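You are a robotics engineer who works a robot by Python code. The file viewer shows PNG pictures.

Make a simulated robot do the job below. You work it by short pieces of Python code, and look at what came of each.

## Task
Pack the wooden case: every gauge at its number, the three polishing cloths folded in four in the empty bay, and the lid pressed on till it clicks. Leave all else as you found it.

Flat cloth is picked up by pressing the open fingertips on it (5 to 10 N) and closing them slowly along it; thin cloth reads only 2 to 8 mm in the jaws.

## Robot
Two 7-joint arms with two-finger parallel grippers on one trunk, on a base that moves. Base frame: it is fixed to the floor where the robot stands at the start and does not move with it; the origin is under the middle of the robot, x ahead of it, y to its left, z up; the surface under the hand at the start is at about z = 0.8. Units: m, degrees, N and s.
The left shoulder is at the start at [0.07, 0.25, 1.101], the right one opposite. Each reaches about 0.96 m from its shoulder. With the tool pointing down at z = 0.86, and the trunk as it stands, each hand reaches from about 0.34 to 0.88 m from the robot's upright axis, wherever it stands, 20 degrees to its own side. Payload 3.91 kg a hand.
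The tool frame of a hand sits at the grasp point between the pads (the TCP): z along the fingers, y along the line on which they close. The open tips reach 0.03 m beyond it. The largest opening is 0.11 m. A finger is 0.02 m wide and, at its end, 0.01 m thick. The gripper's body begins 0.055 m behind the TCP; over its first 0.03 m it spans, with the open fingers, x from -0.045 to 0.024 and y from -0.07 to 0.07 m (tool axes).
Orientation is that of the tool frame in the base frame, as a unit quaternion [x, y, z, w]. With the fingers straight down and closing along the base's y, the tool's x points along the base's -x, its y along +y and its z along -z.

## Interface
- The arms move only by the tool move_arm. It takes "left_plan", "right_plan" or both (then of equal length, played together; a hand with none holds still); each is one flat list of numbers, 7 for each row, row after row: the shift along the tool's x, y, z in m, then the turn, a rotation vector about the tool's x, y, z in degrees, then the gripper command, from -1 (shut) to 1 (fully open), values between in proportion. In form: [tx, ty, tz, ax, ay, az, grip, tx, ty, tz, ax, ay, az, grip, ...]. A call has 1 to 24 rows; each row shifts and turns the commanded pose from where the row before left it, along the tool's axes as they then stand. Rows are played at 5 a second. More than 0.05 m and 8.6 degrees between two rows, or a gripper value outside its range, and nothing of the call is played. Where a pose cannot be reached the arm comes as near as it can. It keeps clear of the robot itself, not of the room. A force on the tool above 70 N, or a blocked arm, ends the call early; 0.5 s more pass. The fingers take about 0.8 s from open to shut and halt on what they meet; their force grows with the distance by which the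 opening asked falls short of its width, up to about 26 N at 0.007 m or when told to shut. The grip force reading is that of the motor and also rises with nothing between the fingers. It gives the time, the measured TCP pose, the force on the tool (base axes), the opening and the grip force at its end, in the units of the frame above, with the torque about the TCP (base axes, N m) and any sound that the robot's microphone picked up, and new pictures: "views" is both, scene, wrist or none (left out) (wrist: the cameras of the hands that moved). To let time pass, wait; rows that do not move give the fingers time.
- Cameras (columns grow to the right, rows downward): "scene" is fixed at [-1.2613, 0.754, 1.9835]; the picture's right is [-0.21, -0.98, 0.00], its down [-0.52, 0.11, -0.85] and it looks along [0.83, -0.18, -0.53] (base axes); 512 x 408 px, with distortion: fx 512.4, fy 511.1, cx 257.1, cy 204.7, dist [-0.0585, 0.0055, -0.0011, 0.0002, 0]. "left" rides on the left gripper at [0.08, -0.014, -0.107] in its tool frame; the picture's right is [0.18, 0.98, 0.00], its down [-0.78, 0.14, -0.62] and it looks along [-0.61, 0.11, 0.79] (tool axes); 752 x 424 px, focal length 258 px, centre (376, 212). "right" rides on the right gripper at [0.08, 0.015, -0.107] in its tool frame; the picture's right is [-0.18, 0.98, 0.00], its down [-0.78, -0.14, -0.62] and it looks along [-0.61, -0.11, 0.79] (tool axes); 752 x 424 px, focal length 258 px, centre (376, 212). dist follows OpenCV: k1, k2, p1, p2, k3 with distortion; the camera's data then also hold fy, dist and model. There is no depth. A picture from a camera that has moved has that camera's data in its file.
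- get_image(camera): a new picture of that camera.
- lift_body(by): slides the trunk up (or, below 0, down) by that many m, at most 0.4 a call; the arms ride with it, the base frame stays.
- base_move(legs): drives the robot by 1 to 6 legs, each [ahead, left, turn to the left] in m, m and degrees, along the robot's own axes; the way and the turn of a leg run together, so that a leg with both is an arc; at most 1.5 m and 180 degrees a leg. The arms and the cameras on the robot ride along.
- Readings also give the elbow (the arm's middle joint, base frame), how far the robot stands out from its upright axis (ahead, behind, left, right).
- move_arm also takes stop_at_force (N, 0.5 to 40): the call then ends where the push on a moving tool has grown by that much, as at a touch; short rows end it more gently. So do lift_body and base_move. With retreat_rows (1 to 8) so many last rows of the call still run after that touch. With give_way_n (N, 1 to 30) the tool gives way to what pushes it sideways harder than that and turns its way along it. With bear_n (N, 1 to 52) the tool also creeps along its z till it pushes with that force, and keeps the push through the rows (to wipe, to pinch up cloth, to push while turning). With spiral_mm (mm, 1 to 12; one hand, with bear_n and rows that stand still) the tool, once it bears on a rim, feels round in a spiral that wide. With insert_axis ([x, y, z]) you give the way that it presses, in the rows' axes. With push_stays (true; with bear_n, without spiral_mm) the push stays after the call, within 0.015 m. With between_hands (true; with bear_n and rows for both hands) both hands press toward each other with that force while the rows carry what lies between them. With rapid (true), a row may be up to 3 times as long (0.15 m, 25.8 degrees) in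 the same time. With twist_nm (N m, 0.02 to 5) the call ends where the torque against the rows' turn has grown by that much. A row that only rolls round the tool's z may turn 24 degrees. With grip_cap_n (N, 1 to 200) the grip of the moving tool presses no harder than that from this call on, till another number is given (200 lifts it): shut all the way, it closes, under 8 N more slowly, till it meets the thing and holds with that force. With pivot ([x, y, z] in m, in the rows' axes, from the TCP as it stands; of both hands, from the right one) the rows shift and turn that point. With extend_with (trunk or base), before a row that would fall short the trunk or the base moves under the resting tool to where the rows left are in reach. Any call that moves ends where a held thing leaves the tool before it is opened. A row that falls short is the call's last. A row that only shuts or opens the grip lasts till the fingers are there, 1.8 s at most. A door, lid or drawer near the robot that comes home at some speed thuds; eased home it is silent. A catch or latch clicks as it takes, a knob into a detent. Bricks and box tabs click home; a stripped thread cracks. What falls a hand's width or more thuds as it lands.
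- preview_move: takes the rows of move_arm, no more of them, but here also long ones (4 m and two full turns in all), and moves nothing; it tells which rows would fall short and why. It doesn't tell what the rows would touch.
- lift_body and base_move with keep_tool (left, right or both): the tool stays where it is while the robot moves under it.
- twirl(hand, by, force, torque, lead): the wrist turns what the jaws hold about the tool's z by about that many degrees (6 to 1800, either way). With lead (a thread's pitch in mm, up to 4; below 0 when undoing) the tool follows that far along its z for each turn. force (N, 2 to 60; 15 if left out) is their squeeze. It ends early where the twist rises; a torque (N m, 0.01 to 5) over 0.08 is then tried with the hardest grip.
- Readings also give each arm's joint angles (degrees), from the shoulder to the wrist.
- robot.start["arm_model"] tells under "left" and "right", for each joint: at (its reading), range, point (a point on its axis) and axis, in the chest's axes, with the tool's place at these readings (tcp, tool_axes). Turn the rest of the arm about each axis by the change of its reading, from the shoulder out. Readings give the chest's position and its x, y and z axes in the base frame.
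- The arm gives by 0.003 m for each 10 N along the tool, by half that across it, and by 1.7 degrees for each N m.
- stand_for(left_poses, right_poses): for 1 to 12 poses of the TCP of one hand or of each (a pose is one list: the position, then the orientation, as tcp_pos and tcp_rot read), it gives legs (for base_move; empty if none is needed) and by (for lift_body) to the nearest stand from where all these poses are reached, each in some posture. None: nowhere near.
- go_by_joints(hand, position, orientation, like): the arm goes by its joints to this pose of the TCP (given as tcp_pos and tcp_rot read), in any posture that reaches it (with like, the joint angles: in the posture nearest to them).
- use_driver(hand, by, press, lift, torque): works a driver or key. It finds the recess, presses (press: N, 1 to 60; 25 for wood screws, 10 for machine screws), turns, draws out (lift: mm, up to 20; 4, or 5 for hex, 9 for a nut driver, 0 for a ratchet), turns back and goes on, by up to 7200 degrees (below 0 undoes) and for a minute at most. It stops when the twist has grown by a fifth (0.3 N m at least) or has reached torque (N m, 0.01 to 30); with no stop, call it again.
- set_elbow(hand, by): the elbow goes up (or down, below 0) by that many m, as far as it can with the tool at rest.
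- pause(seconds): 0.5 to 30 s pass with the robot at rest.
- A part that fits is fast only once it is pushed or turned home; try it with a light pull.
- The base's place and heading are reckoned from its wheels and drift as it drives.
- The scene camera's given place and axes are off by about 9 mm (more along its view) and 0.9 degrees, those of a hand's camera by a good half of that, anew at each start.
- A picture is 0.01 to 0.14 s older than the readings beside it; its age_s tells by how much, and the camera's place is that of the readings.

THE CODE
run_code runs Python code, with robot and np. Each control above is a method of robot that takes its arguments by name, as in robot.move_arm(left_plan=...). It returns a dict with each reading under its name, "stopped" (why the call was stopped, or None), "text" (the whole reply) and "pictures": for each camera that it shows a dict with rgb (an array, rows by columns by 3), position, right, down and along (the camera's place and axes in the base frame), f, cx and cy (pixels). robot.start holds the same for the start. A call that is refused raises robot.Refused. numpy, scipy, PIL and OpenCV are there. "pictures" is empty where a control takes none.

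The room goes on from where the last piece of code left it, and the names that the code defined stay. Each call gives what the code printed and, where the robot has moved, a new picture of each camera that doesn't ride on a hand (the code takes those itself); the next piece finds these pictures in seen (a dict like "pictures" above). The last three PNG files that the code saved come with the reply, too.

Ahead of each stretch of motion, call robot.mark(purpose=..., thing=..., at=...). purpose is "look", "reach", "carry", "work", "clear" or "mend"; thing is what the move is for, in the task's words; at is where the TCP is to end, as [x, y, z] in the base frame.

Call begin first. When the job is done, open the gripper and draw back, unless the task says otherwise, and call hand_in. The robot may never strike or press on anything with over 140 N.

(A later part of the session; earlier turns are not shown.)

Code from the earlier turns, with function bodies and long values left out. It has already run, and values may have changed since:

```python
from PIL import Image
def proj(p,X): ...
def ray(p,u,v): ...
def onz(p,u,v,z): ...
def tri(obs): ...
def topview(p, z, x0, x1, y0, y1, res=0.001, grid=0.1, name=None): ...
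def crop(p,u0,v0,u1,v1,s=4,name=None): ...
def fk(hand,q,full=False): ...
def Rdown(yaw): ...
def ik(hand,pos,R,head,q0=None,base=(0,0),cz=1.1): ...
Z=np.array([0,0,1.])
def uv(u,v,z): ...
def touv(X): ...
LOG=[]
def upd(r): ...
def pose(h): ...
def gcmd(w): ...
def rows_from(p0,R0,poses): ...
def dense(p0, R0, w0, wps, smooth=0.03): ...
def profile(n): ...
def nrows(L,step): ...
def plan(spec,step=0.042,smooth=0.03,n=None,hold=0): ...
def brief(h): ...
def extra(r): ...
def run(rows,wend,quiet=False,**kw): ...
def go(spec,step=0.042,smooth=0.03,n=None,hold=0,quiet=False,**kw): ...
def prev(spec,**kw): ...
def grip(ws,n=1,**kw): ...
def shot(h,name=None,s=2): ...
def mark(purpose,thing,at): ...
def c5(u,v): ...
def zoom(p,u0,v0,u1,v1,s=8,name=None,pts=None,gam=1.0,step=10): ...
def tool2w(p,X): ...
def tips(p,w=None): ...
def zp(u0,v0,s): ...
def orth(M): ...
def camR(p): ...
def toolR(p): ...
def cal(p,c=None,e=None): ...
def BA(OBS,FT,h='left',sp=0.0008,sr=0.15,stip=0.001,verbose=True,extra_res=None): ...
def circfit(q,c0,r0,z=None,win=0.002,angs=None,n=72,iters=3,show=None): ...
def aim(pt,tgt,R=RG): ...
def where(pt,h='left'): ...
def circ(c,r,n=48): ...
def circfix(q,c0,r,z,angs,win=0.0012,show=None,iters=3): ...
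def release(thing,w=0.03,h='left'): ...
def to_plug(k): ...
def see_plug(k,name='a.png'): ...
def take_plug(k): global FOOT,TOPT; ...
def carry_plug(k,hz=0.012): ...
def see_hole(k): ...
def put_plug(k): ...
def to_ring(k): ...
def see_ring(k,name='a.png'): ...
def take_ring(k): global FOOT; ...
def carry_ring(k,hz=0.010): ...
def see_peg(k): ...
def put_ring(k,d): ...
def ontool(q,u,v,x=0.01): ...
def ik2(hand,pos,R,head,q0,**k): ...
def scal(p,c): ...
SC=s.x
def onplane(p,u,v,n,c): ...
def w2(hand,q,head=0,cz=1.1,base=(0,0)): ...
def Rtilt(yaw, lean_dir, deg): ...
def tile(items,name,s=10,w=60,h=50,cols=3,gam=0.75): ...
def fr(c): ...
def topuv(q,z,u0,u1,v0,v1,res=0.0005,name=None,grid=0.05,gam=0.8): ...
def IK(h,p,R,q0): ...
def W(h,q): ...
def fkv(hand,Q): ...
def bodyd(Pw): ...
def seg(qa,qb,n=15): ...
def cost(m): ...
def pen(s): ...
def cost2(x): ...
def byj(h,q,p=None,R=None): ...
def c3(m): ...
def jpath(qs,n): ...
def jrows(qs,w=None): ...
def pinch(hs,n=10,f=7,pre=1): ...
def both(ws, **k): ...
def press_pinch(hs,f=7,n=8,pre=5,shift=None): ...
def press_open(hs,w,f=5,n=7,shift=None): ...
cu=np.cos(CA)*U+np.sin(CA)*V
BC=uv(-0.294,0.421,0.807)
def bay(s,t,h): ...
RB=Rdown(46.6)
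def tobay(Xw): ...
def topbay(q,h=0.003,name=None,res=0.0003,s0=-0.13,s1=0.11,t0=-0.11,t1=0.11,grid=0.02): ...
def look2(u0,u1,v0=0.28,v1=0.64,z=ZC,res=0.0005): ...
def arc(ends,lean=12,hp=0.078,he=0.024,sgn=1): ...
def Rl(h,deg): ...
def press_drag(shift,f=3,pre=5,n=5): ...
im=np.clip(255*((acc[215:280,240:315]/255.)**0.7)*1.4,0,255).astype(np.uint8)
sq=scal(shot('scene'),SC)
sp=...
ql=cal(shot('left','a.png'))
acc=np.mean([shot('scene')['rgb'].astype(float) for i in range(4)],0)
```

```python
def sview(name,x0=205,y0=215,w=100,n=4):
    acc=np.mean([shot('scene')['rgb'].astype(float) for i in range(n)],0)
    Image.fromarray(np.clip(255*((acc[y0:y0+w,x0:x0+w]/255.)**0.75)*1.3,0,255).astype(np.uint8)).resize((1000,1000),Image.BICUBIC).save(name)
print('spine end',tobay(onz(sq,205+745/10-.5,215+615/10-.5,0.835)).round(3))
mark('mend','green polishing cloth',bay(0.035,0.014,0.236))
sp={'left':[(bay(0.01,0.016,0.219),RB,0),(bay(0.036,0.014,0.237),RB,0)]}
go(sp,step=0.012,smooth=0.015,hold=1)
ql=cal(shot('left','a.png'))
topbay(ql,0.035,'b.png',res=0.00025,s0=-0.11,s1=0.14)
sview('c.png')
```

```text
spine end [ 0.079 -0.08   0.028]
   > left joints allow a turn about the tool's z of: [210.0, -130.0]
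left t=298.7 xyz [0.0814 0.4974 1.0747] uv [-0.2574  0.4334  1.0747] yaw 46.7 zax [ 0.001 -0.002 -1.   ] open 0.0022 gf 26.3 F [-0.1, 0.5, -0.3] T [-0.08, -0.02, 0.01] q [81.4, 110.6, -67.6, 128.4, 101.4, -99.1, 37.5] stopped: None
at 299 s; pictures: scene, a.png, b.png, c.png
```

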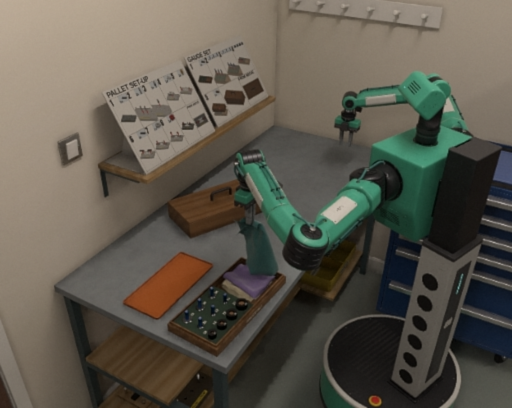

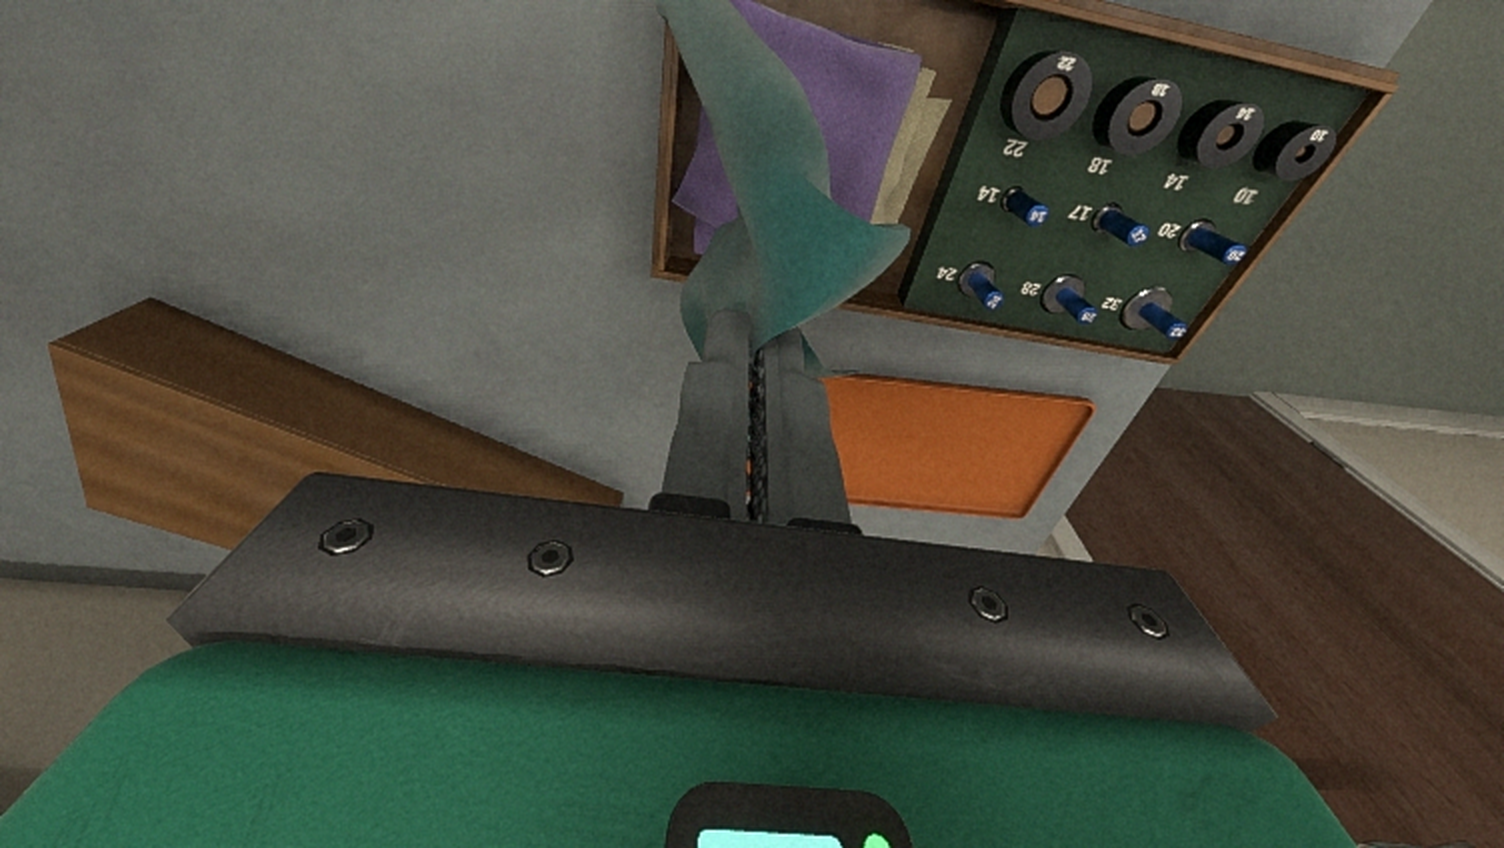

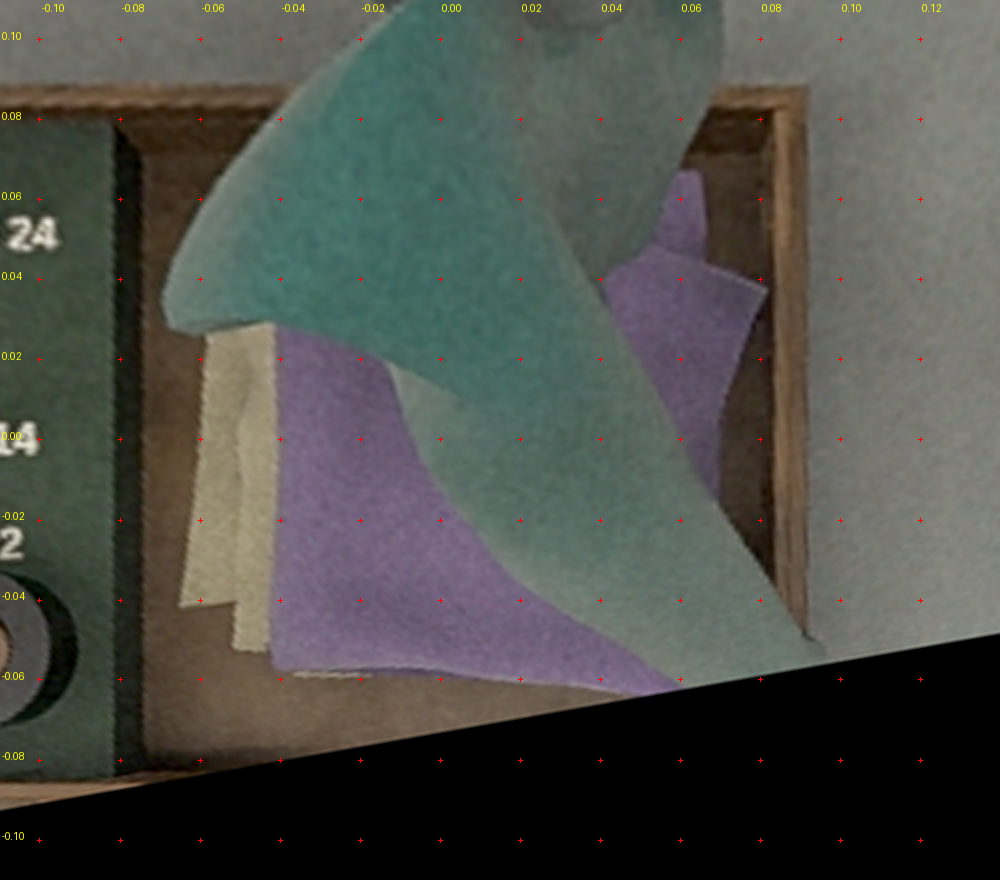

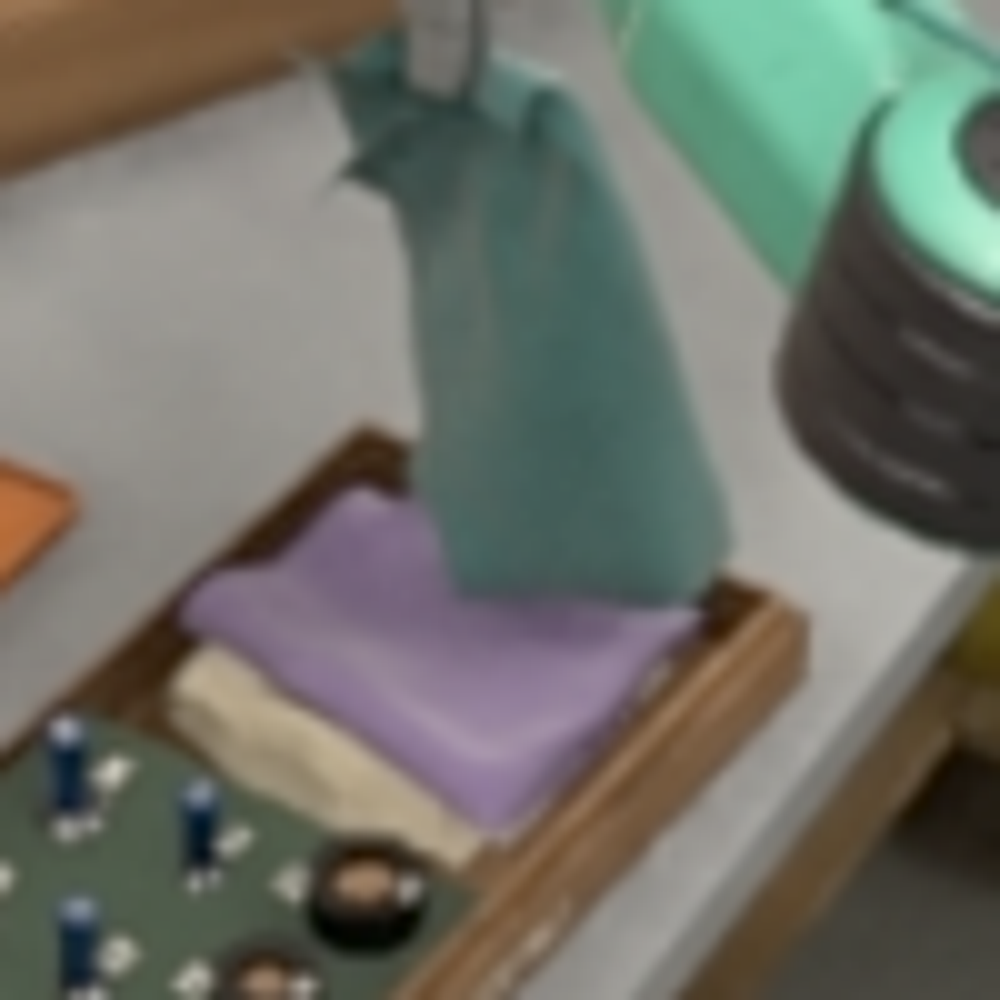

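```python
mark('mend','green polishing cloth',bay(-0.018,0.04,0.2))
go({'left':[(bay(0.08,0.03,0.258),RB,0),(bay(0.15,0.042,0.25),RB,0),(bay(0.175,0.042,0.215),RB,0)]},step=0.022,smooth=0.02,quiet=True)
go({'left':[(bay(0.13,0.042,0.188),RB,0),(bay(0.08,0.042,0.178),RB,0),(bay(0.03,0.042,0.19),RB,0),(bay(-0.016,0.04,0.198),RB,0)]},step=0.014,smooth=0.015)
ql=cal(shot('left','a.png'))
topbay(ql,0.035,'b.png',res=0.00025,s0=-0.11,s1=0.14)
sview('c.png')
```

```text
> left joints allow a turn about the tool's z of: [200.0, -140.0]
left t=305.4 xyz [0.0606 0.5525 1.0351] uv [-0.3087  0.4622  1.0351] yaw 46.7 zax [ 0.001 -0.002 -1.   ] open 0.0022 gf 26.4 F [0.1, 0.2, -0.1] T [-0.04, 0.02, 0.01] q [76.6, 112.5, -73.0, 121.0, 96.8, -91.1, 27.4] stopped: None
at 306 s; pictures: scene, a.png, b.png, c.png
```

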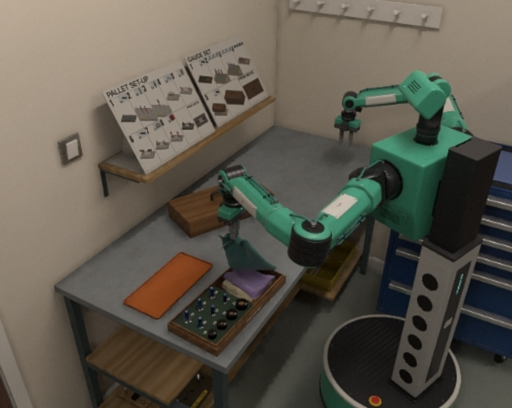

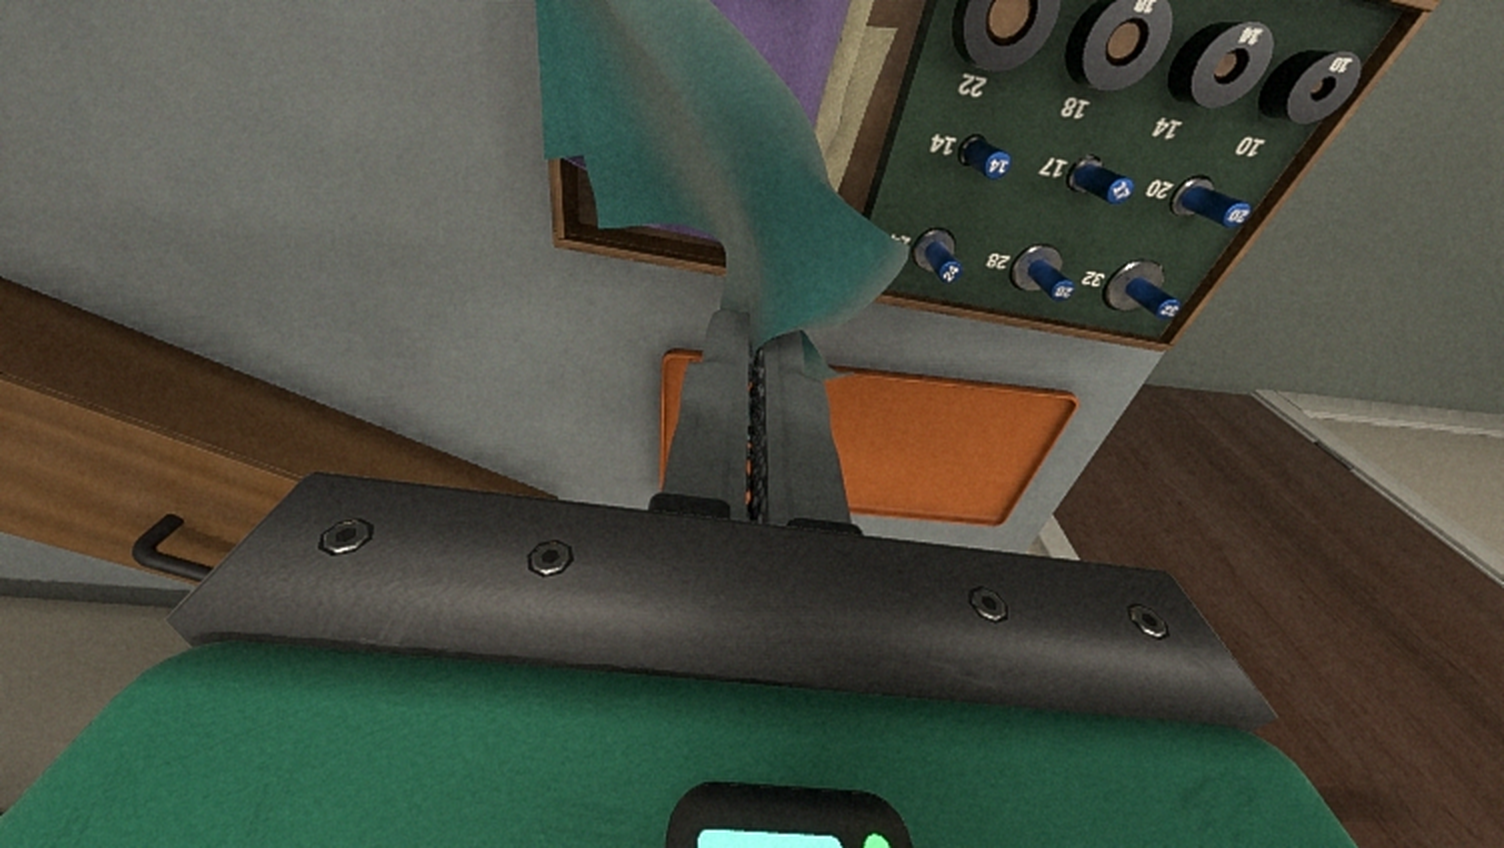

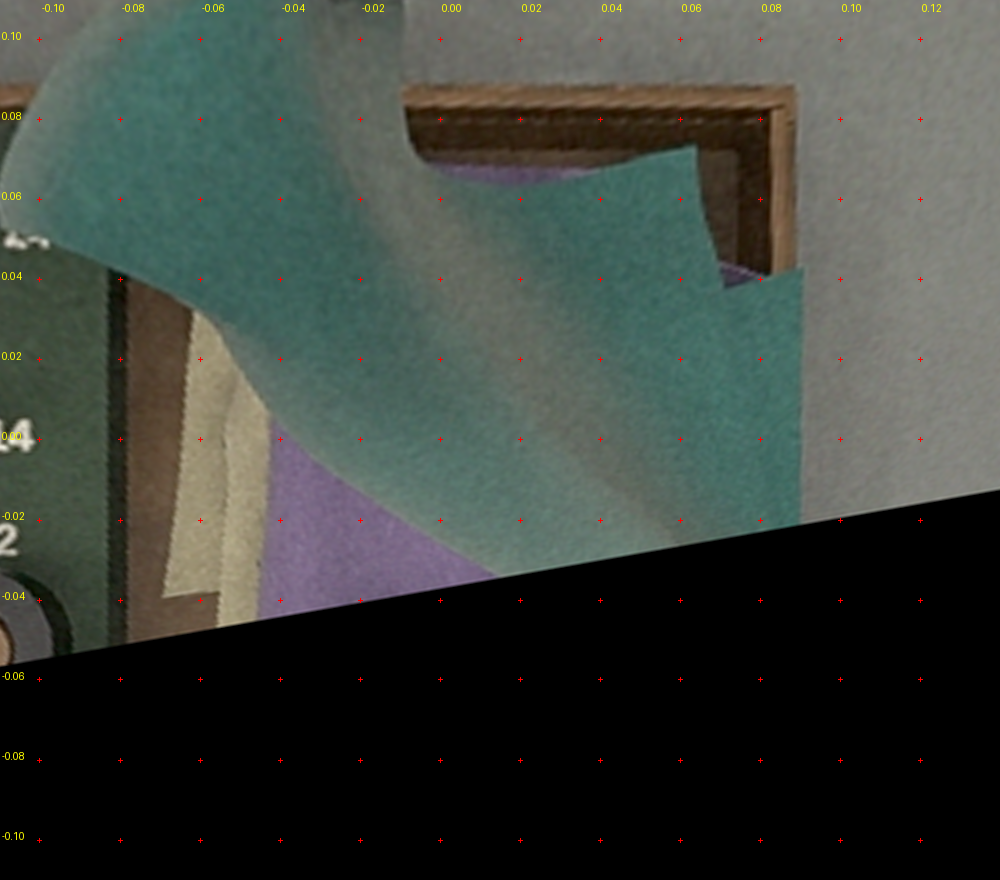

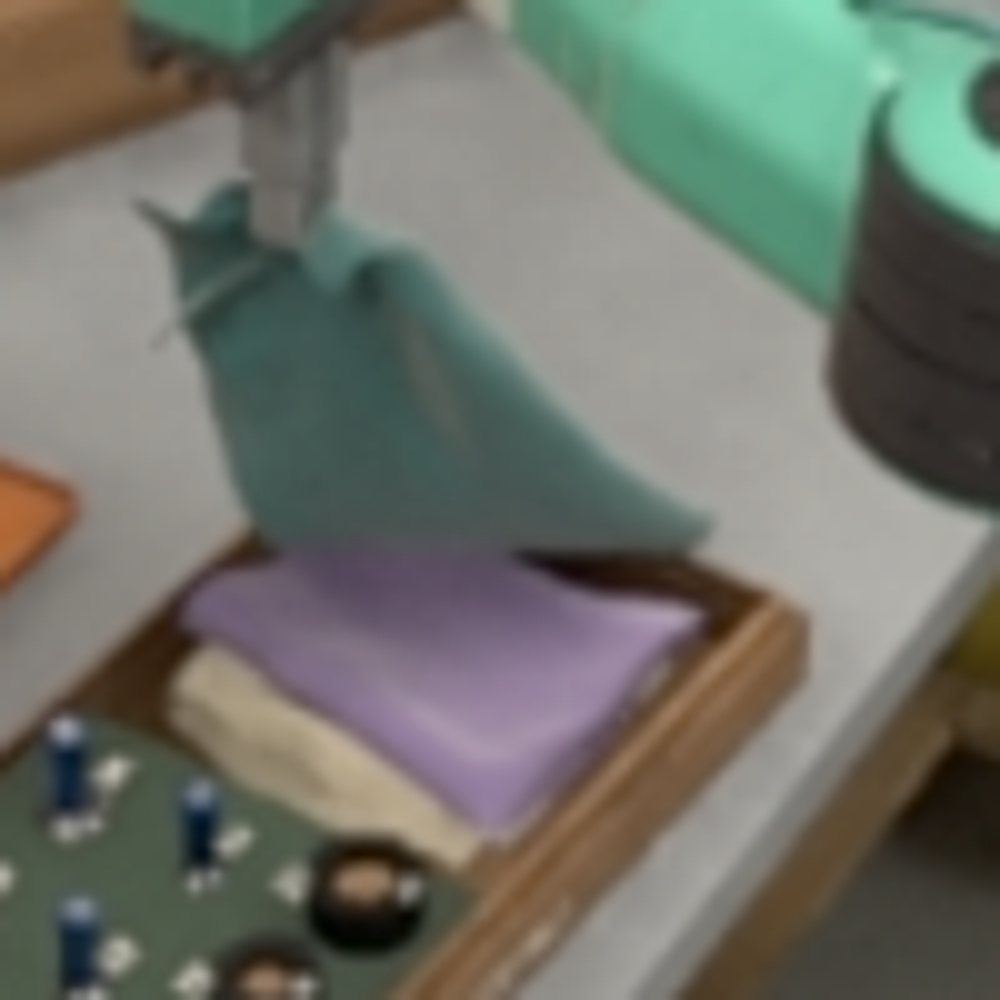

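```python
mark('work','green polishing cloth',bay(-0.09,0.015,0.135))
go({'left':[(bay(-0.05,0.032,0.192),RB,0),(bay(-0.083,0.022,0.165),RB,0),(bay(-0.095,0.014,0.138),RB,0)]},step=0.012,smooth=0.012)
ql=cal(shot('left','a.png'))
topbay(ql,0.038,'b.png',res=0.00025,s0=-0.13,s1=0.12)
sview('c.png',195,215)
```

```text
> left joints allow a turn about the tool's z of: [180.0, -160.0]
left t=308.4 xyz [-0.0137  0.5875  0.9754] uv [-0.3881  0.4412  0.9754] yaw 46.4 zax [-0.003  0.003 -1.   ] open 0.0022 gf 25.8 F [0.0, 0.3, 0.1] T [-0.06, 0.0, 0.01] q [74.9, 119.5, -83.8, 115.6, 93.5, -80.4, 14.1] stopped: None
at 309 s; pictures: scene, a.png, b.png, c.png
```

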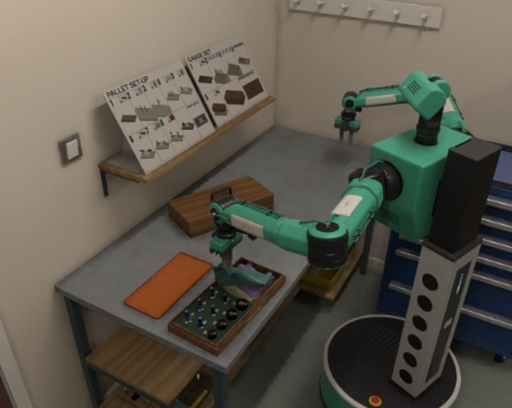

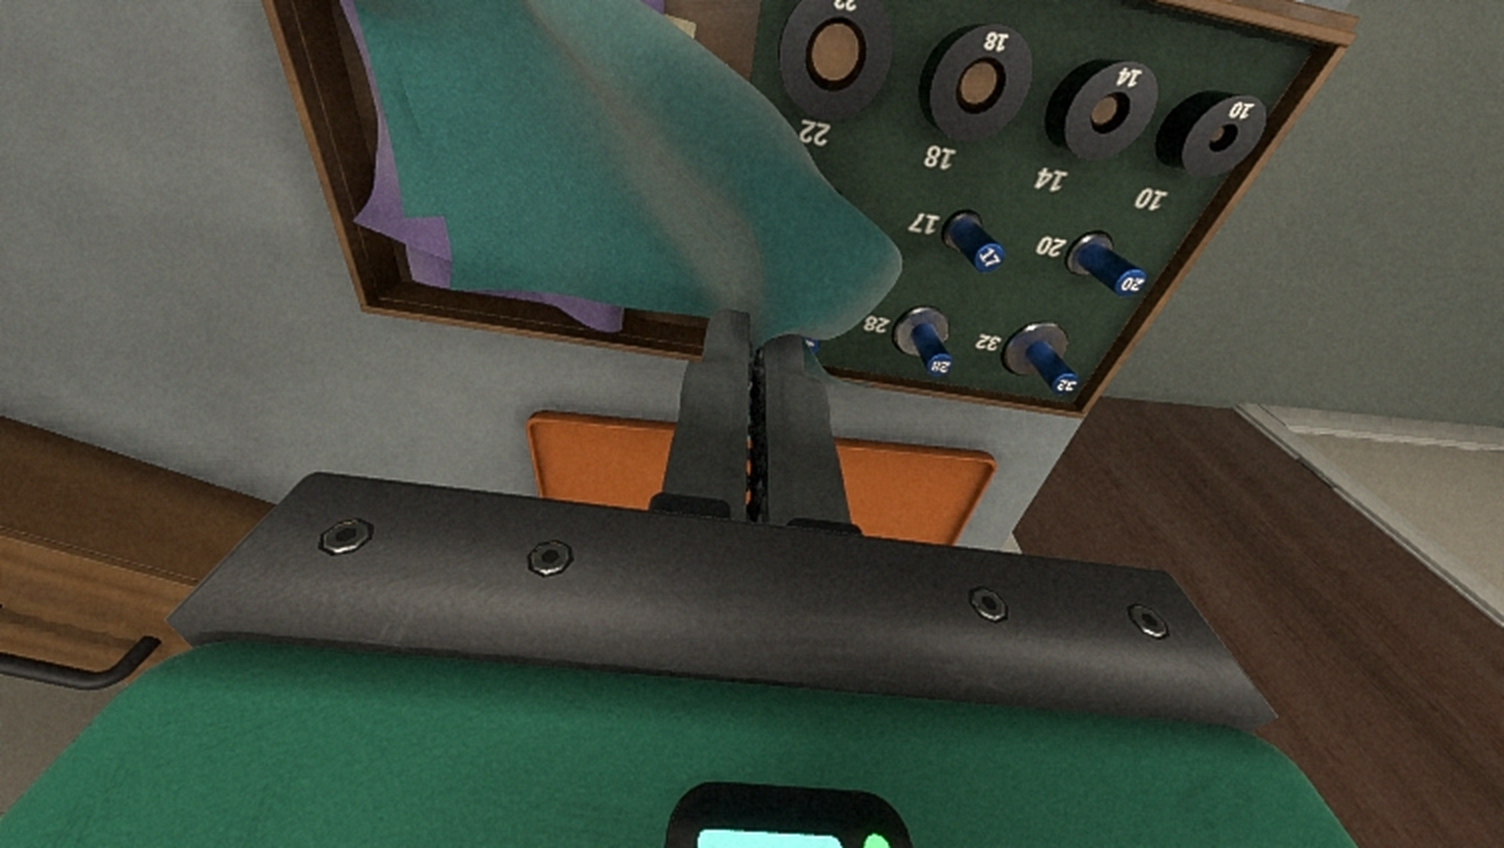

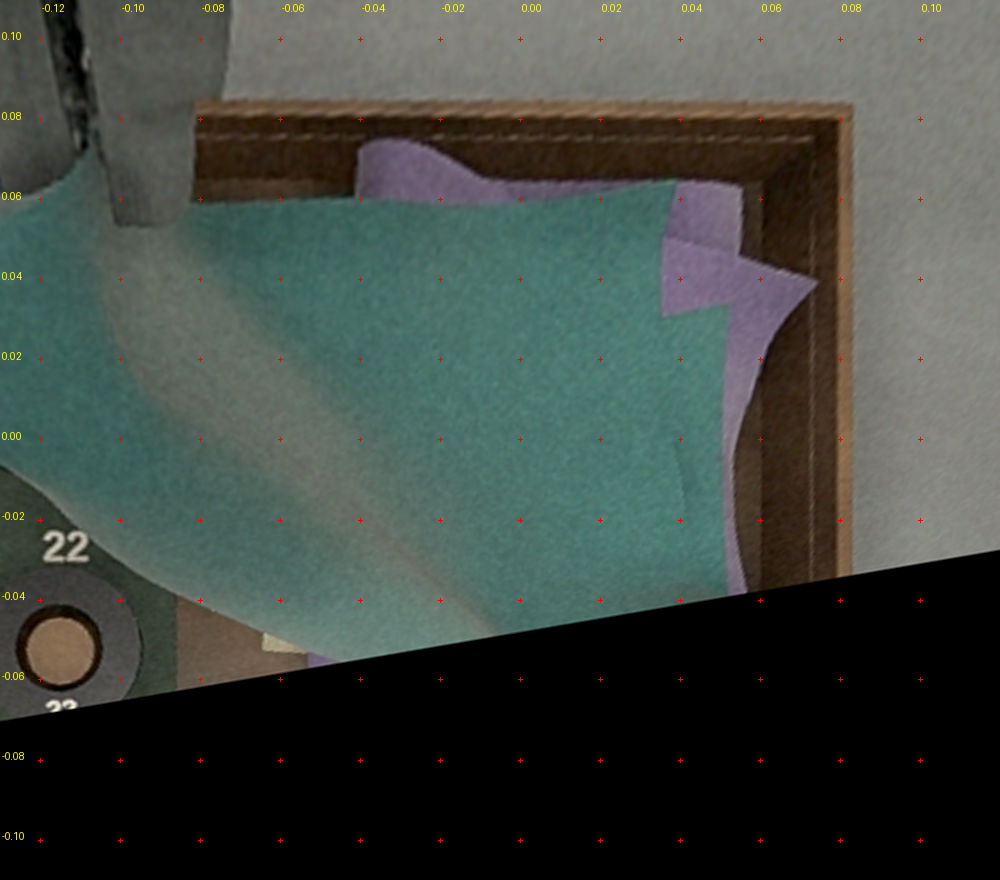

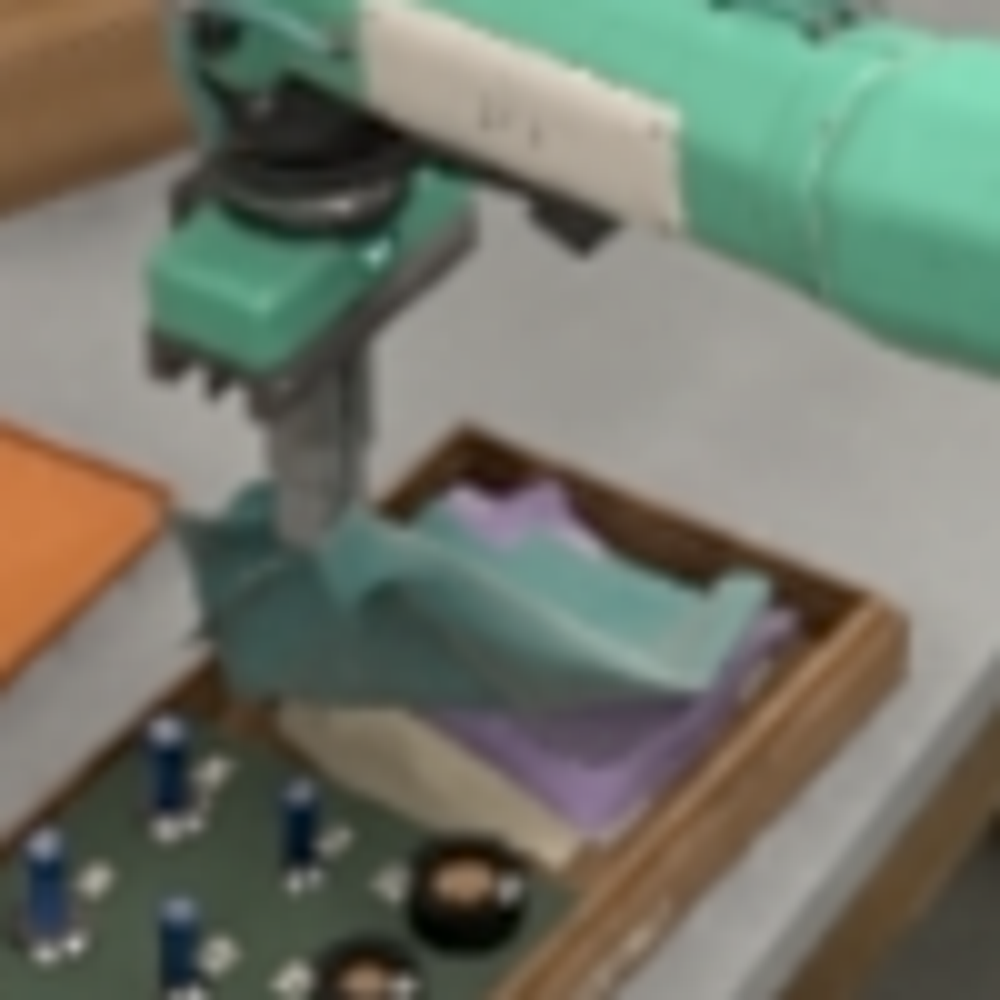

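```python
go({'left':[(bay(-0.096,0.008,0.118),RB,0),(bay(-0.088,0.004,0.10),RB,0)]},step=0.008,smooth=0.008)
ql=cal(shot('left','a.png'))
topbay(ql,0.038,'b.png',res=0.00025,s0=-0.13,s1=0.12)
sview('c.png',195,215)
```

```text
> left joints allow a turn about the tool's z of: [180.0, -150.0]
left t=310.5 xyz [-0.0155  0.574   0.9372] uv [-0.3808  0.4297  0.9372] yaw 46.4 zax [-0.001  0.002 -1.   ] open 0.0022 gf 26.0 F [0.2, 0.2, 0.0] T [-0.03, 0.02, 0.02] q [73.3, 119.6, -89.1, 117.5, 90.9, -74.0, 15.6] stopped: None
at 310 s; pictures: scene, a.png, b.png, c.png
```

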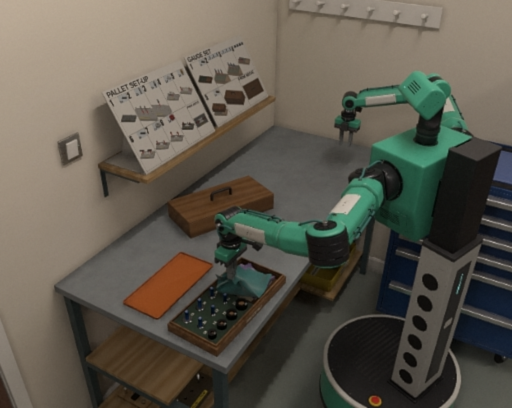

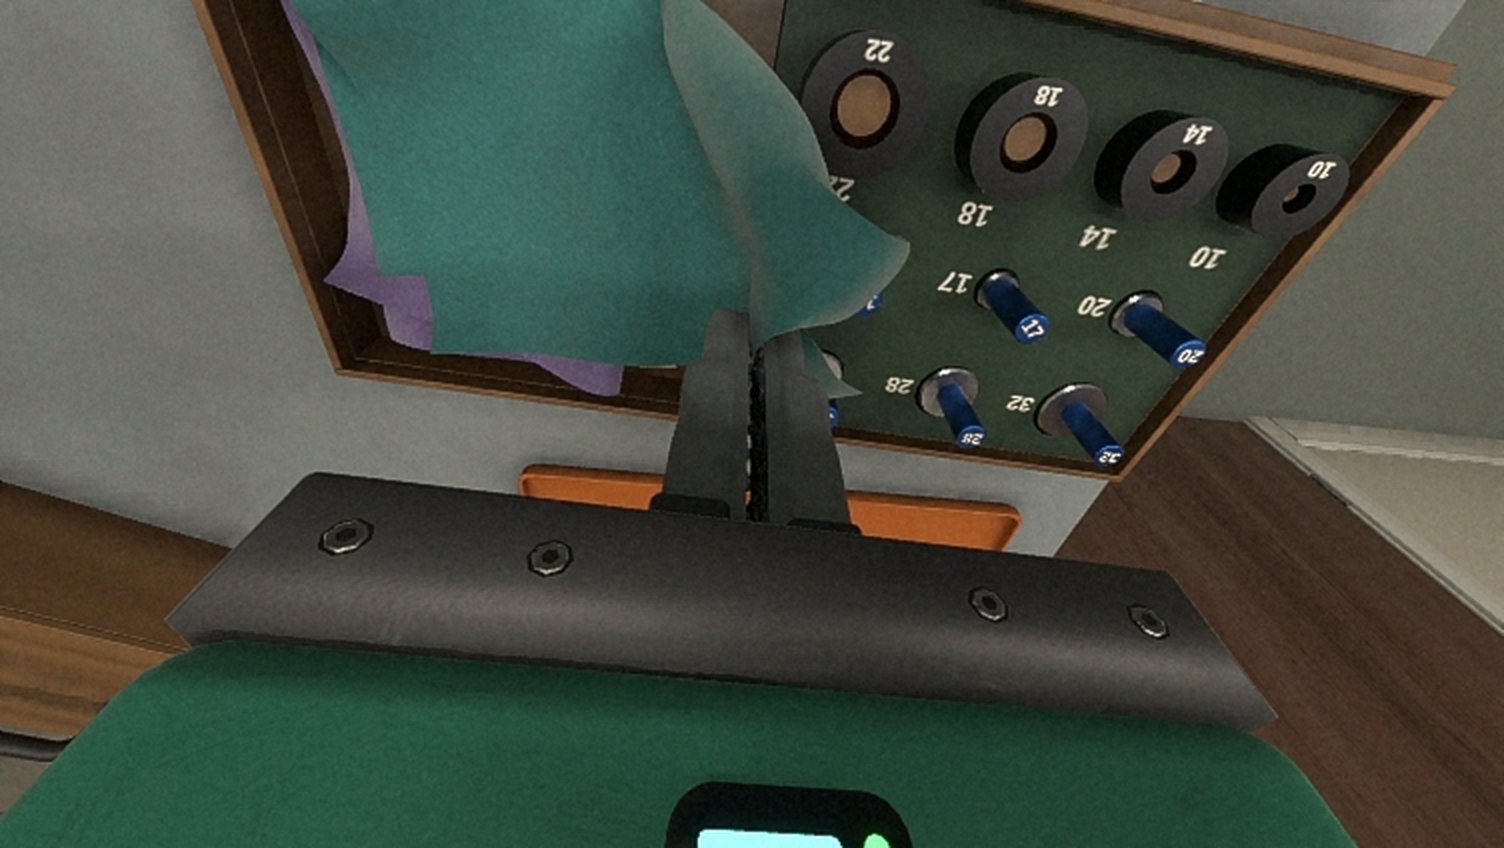

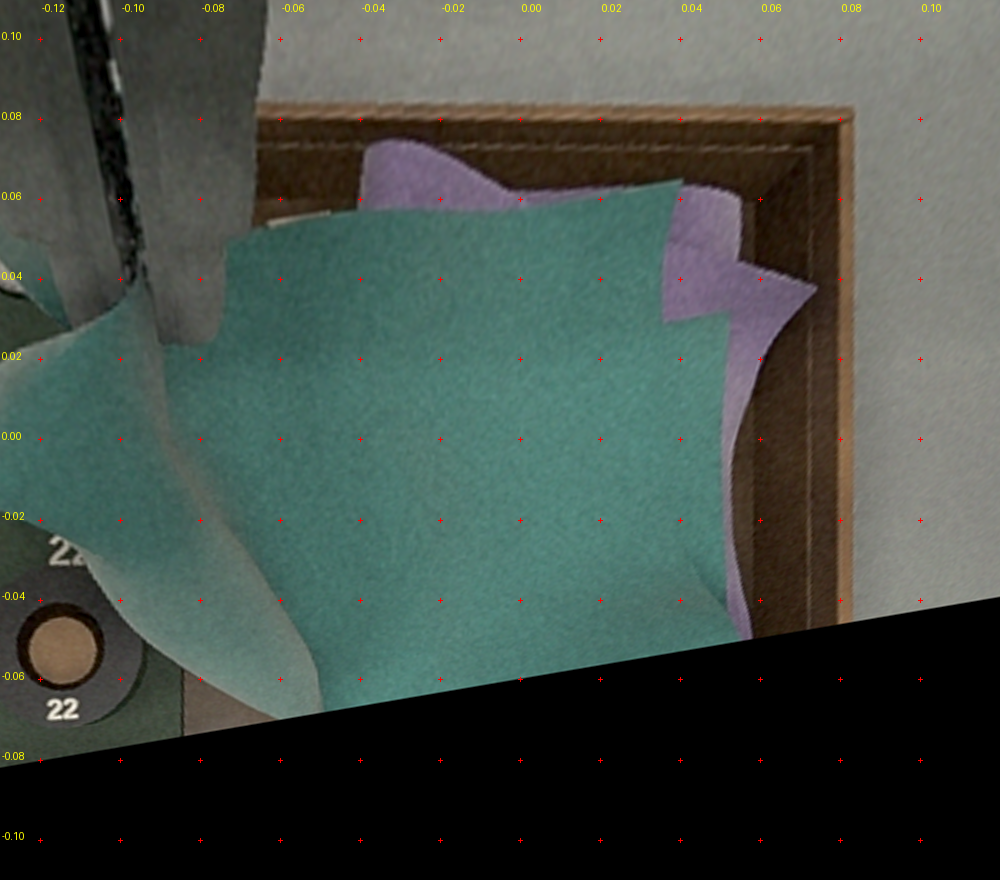

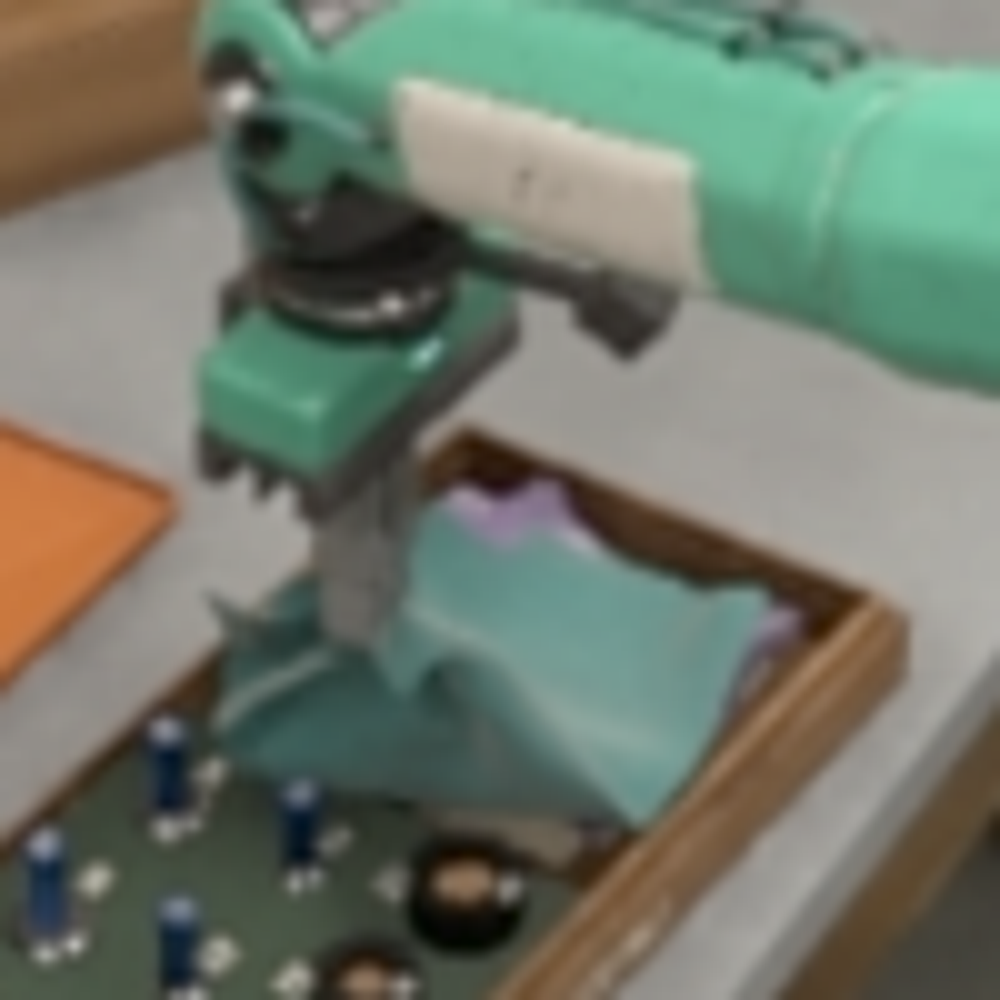

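```python
def tipp(s,t,h,ln):
    R=Rtilt(46.6,cu,ln) if ln else RB
    return (bay(s,t,h)-0.03*Z-0.03*R[:,2],R)
sp={'left':[tipp(-0.072,0.002,0.11,3)+(0,),tipp(-0.04,0.0,0.114,10)+(0,),tipp(-0.005,-0.001,0.102,18)+(0,),tipp(0.024,-0.001,0.08,26)+(0,)]}
prev(sp,step=0.012,smooth=0.008)
mark('work','green polishing cloth',sp['left'][-1][0])
go(sp,step=0.013,smooth=0.008)
ql=cal(shot('left','a.png'))
topbay(ql,0.045,'b.png',res=0.00025,s0=-0.13,s1=0.12)
sview('c.png',205,215)
```

```text
every row is in reach
   > left joints allow a turn about the tool's z of: [230.0, -110.0]
left t=313.8 xyz [0.072  0.4856 0.9141] uv [-0.257   0.4183  0.9141] yaw 46.7 zax [-0.318  0.3   -0.899] open 0.0022 gf 25.4 F [0.1, 0.2, 0.3] T [-0.06, 0.0, 0.02] q [64.1, 100.3, -85.2, 136.6, 63.7, -94.4, 58.3] stopped: None
at 314 s; pictures: scene, a.png, b.png, c.png
```

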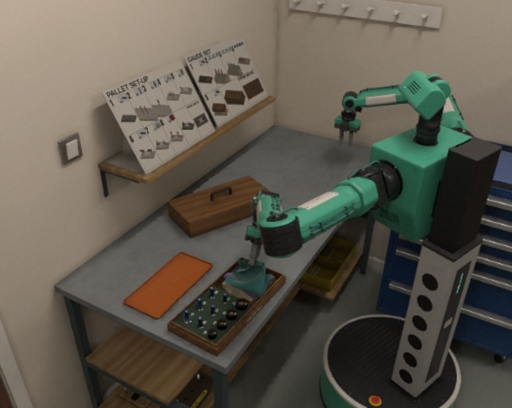

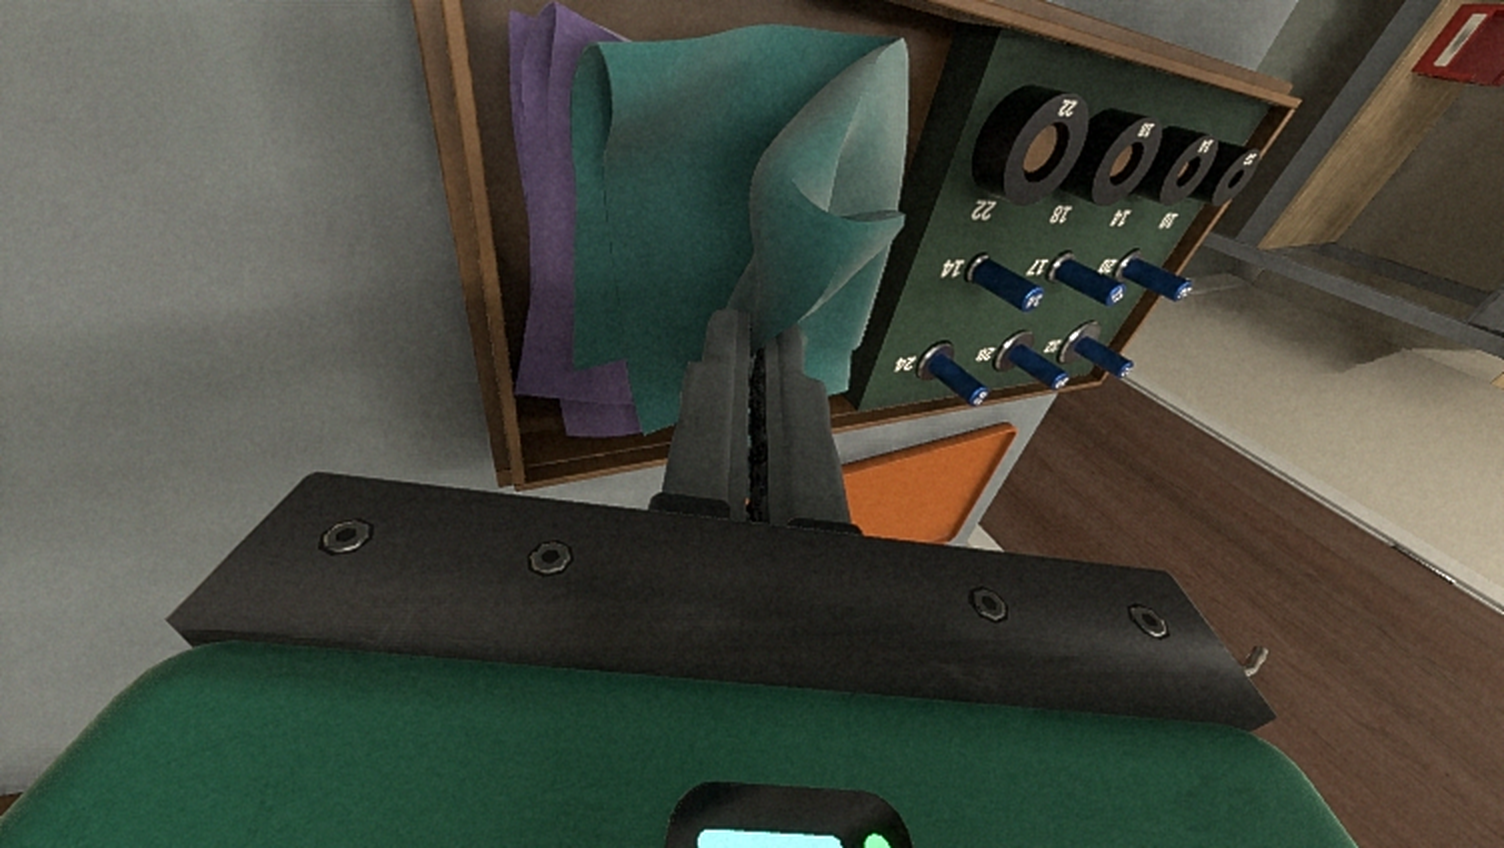

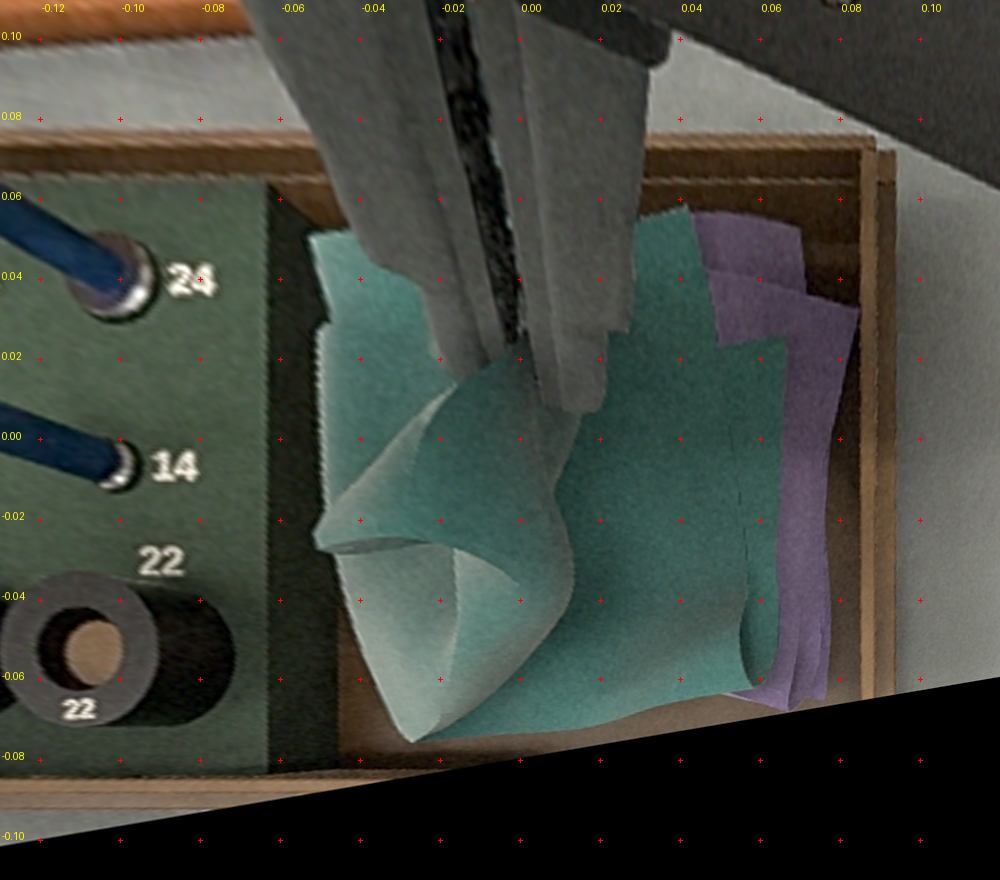

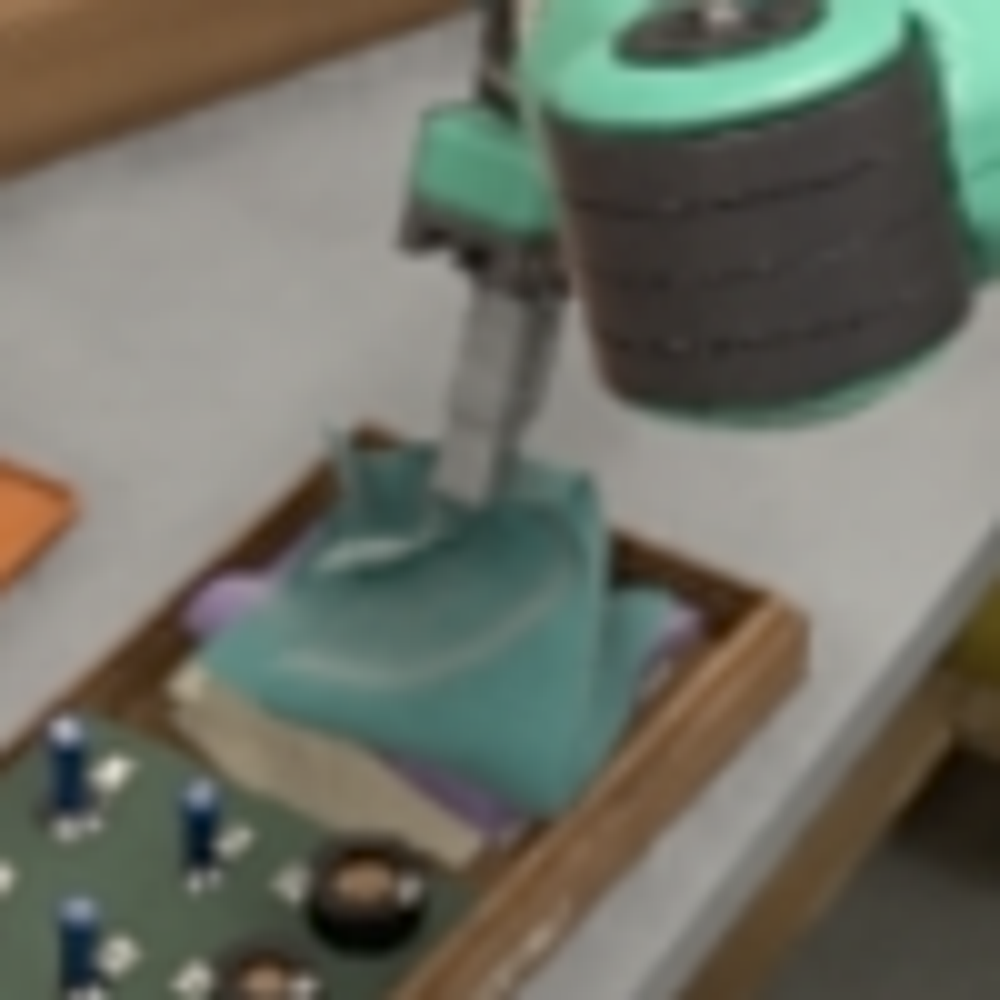

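```python
sp={'left':[tipp(0.032,-0.001,0.076,40)+(0,),tipp(0.036,-0.001,0.072,54)+(0,)]}
prev({'left':sp['left']+[tipp(0.08,-0.001,0.082,54)+(0.028,),tipp(0.09,0,0.13,35)+(0.028,)]},step=0.025,smooth=0.008)
go(sp,step=0.025,smooth=0.008)
ql=cal(shot('left','a.png'))
sview('c.png',205,215)
```

```text
every row is in reach
   > left joints allow a turn about the tool's z of: [270.0, -80.0]
left t=318.6 xyz [0.0886 0.469  0.8965] uv [-0.2336  0.4162  0.8965] yaw 46.7 zax [-0.59   0.552 -0.588] open 0.002 gf 25.8 F [-0.1, 0.5, 0.0] T [-0.05, -0.01, 0.05] q [-53.0, 130.8, 3.6, 134.6, 70.3, -88.1, 95.4] stopped: None
at 319 s; pictures: scene, a.png, c.png
```

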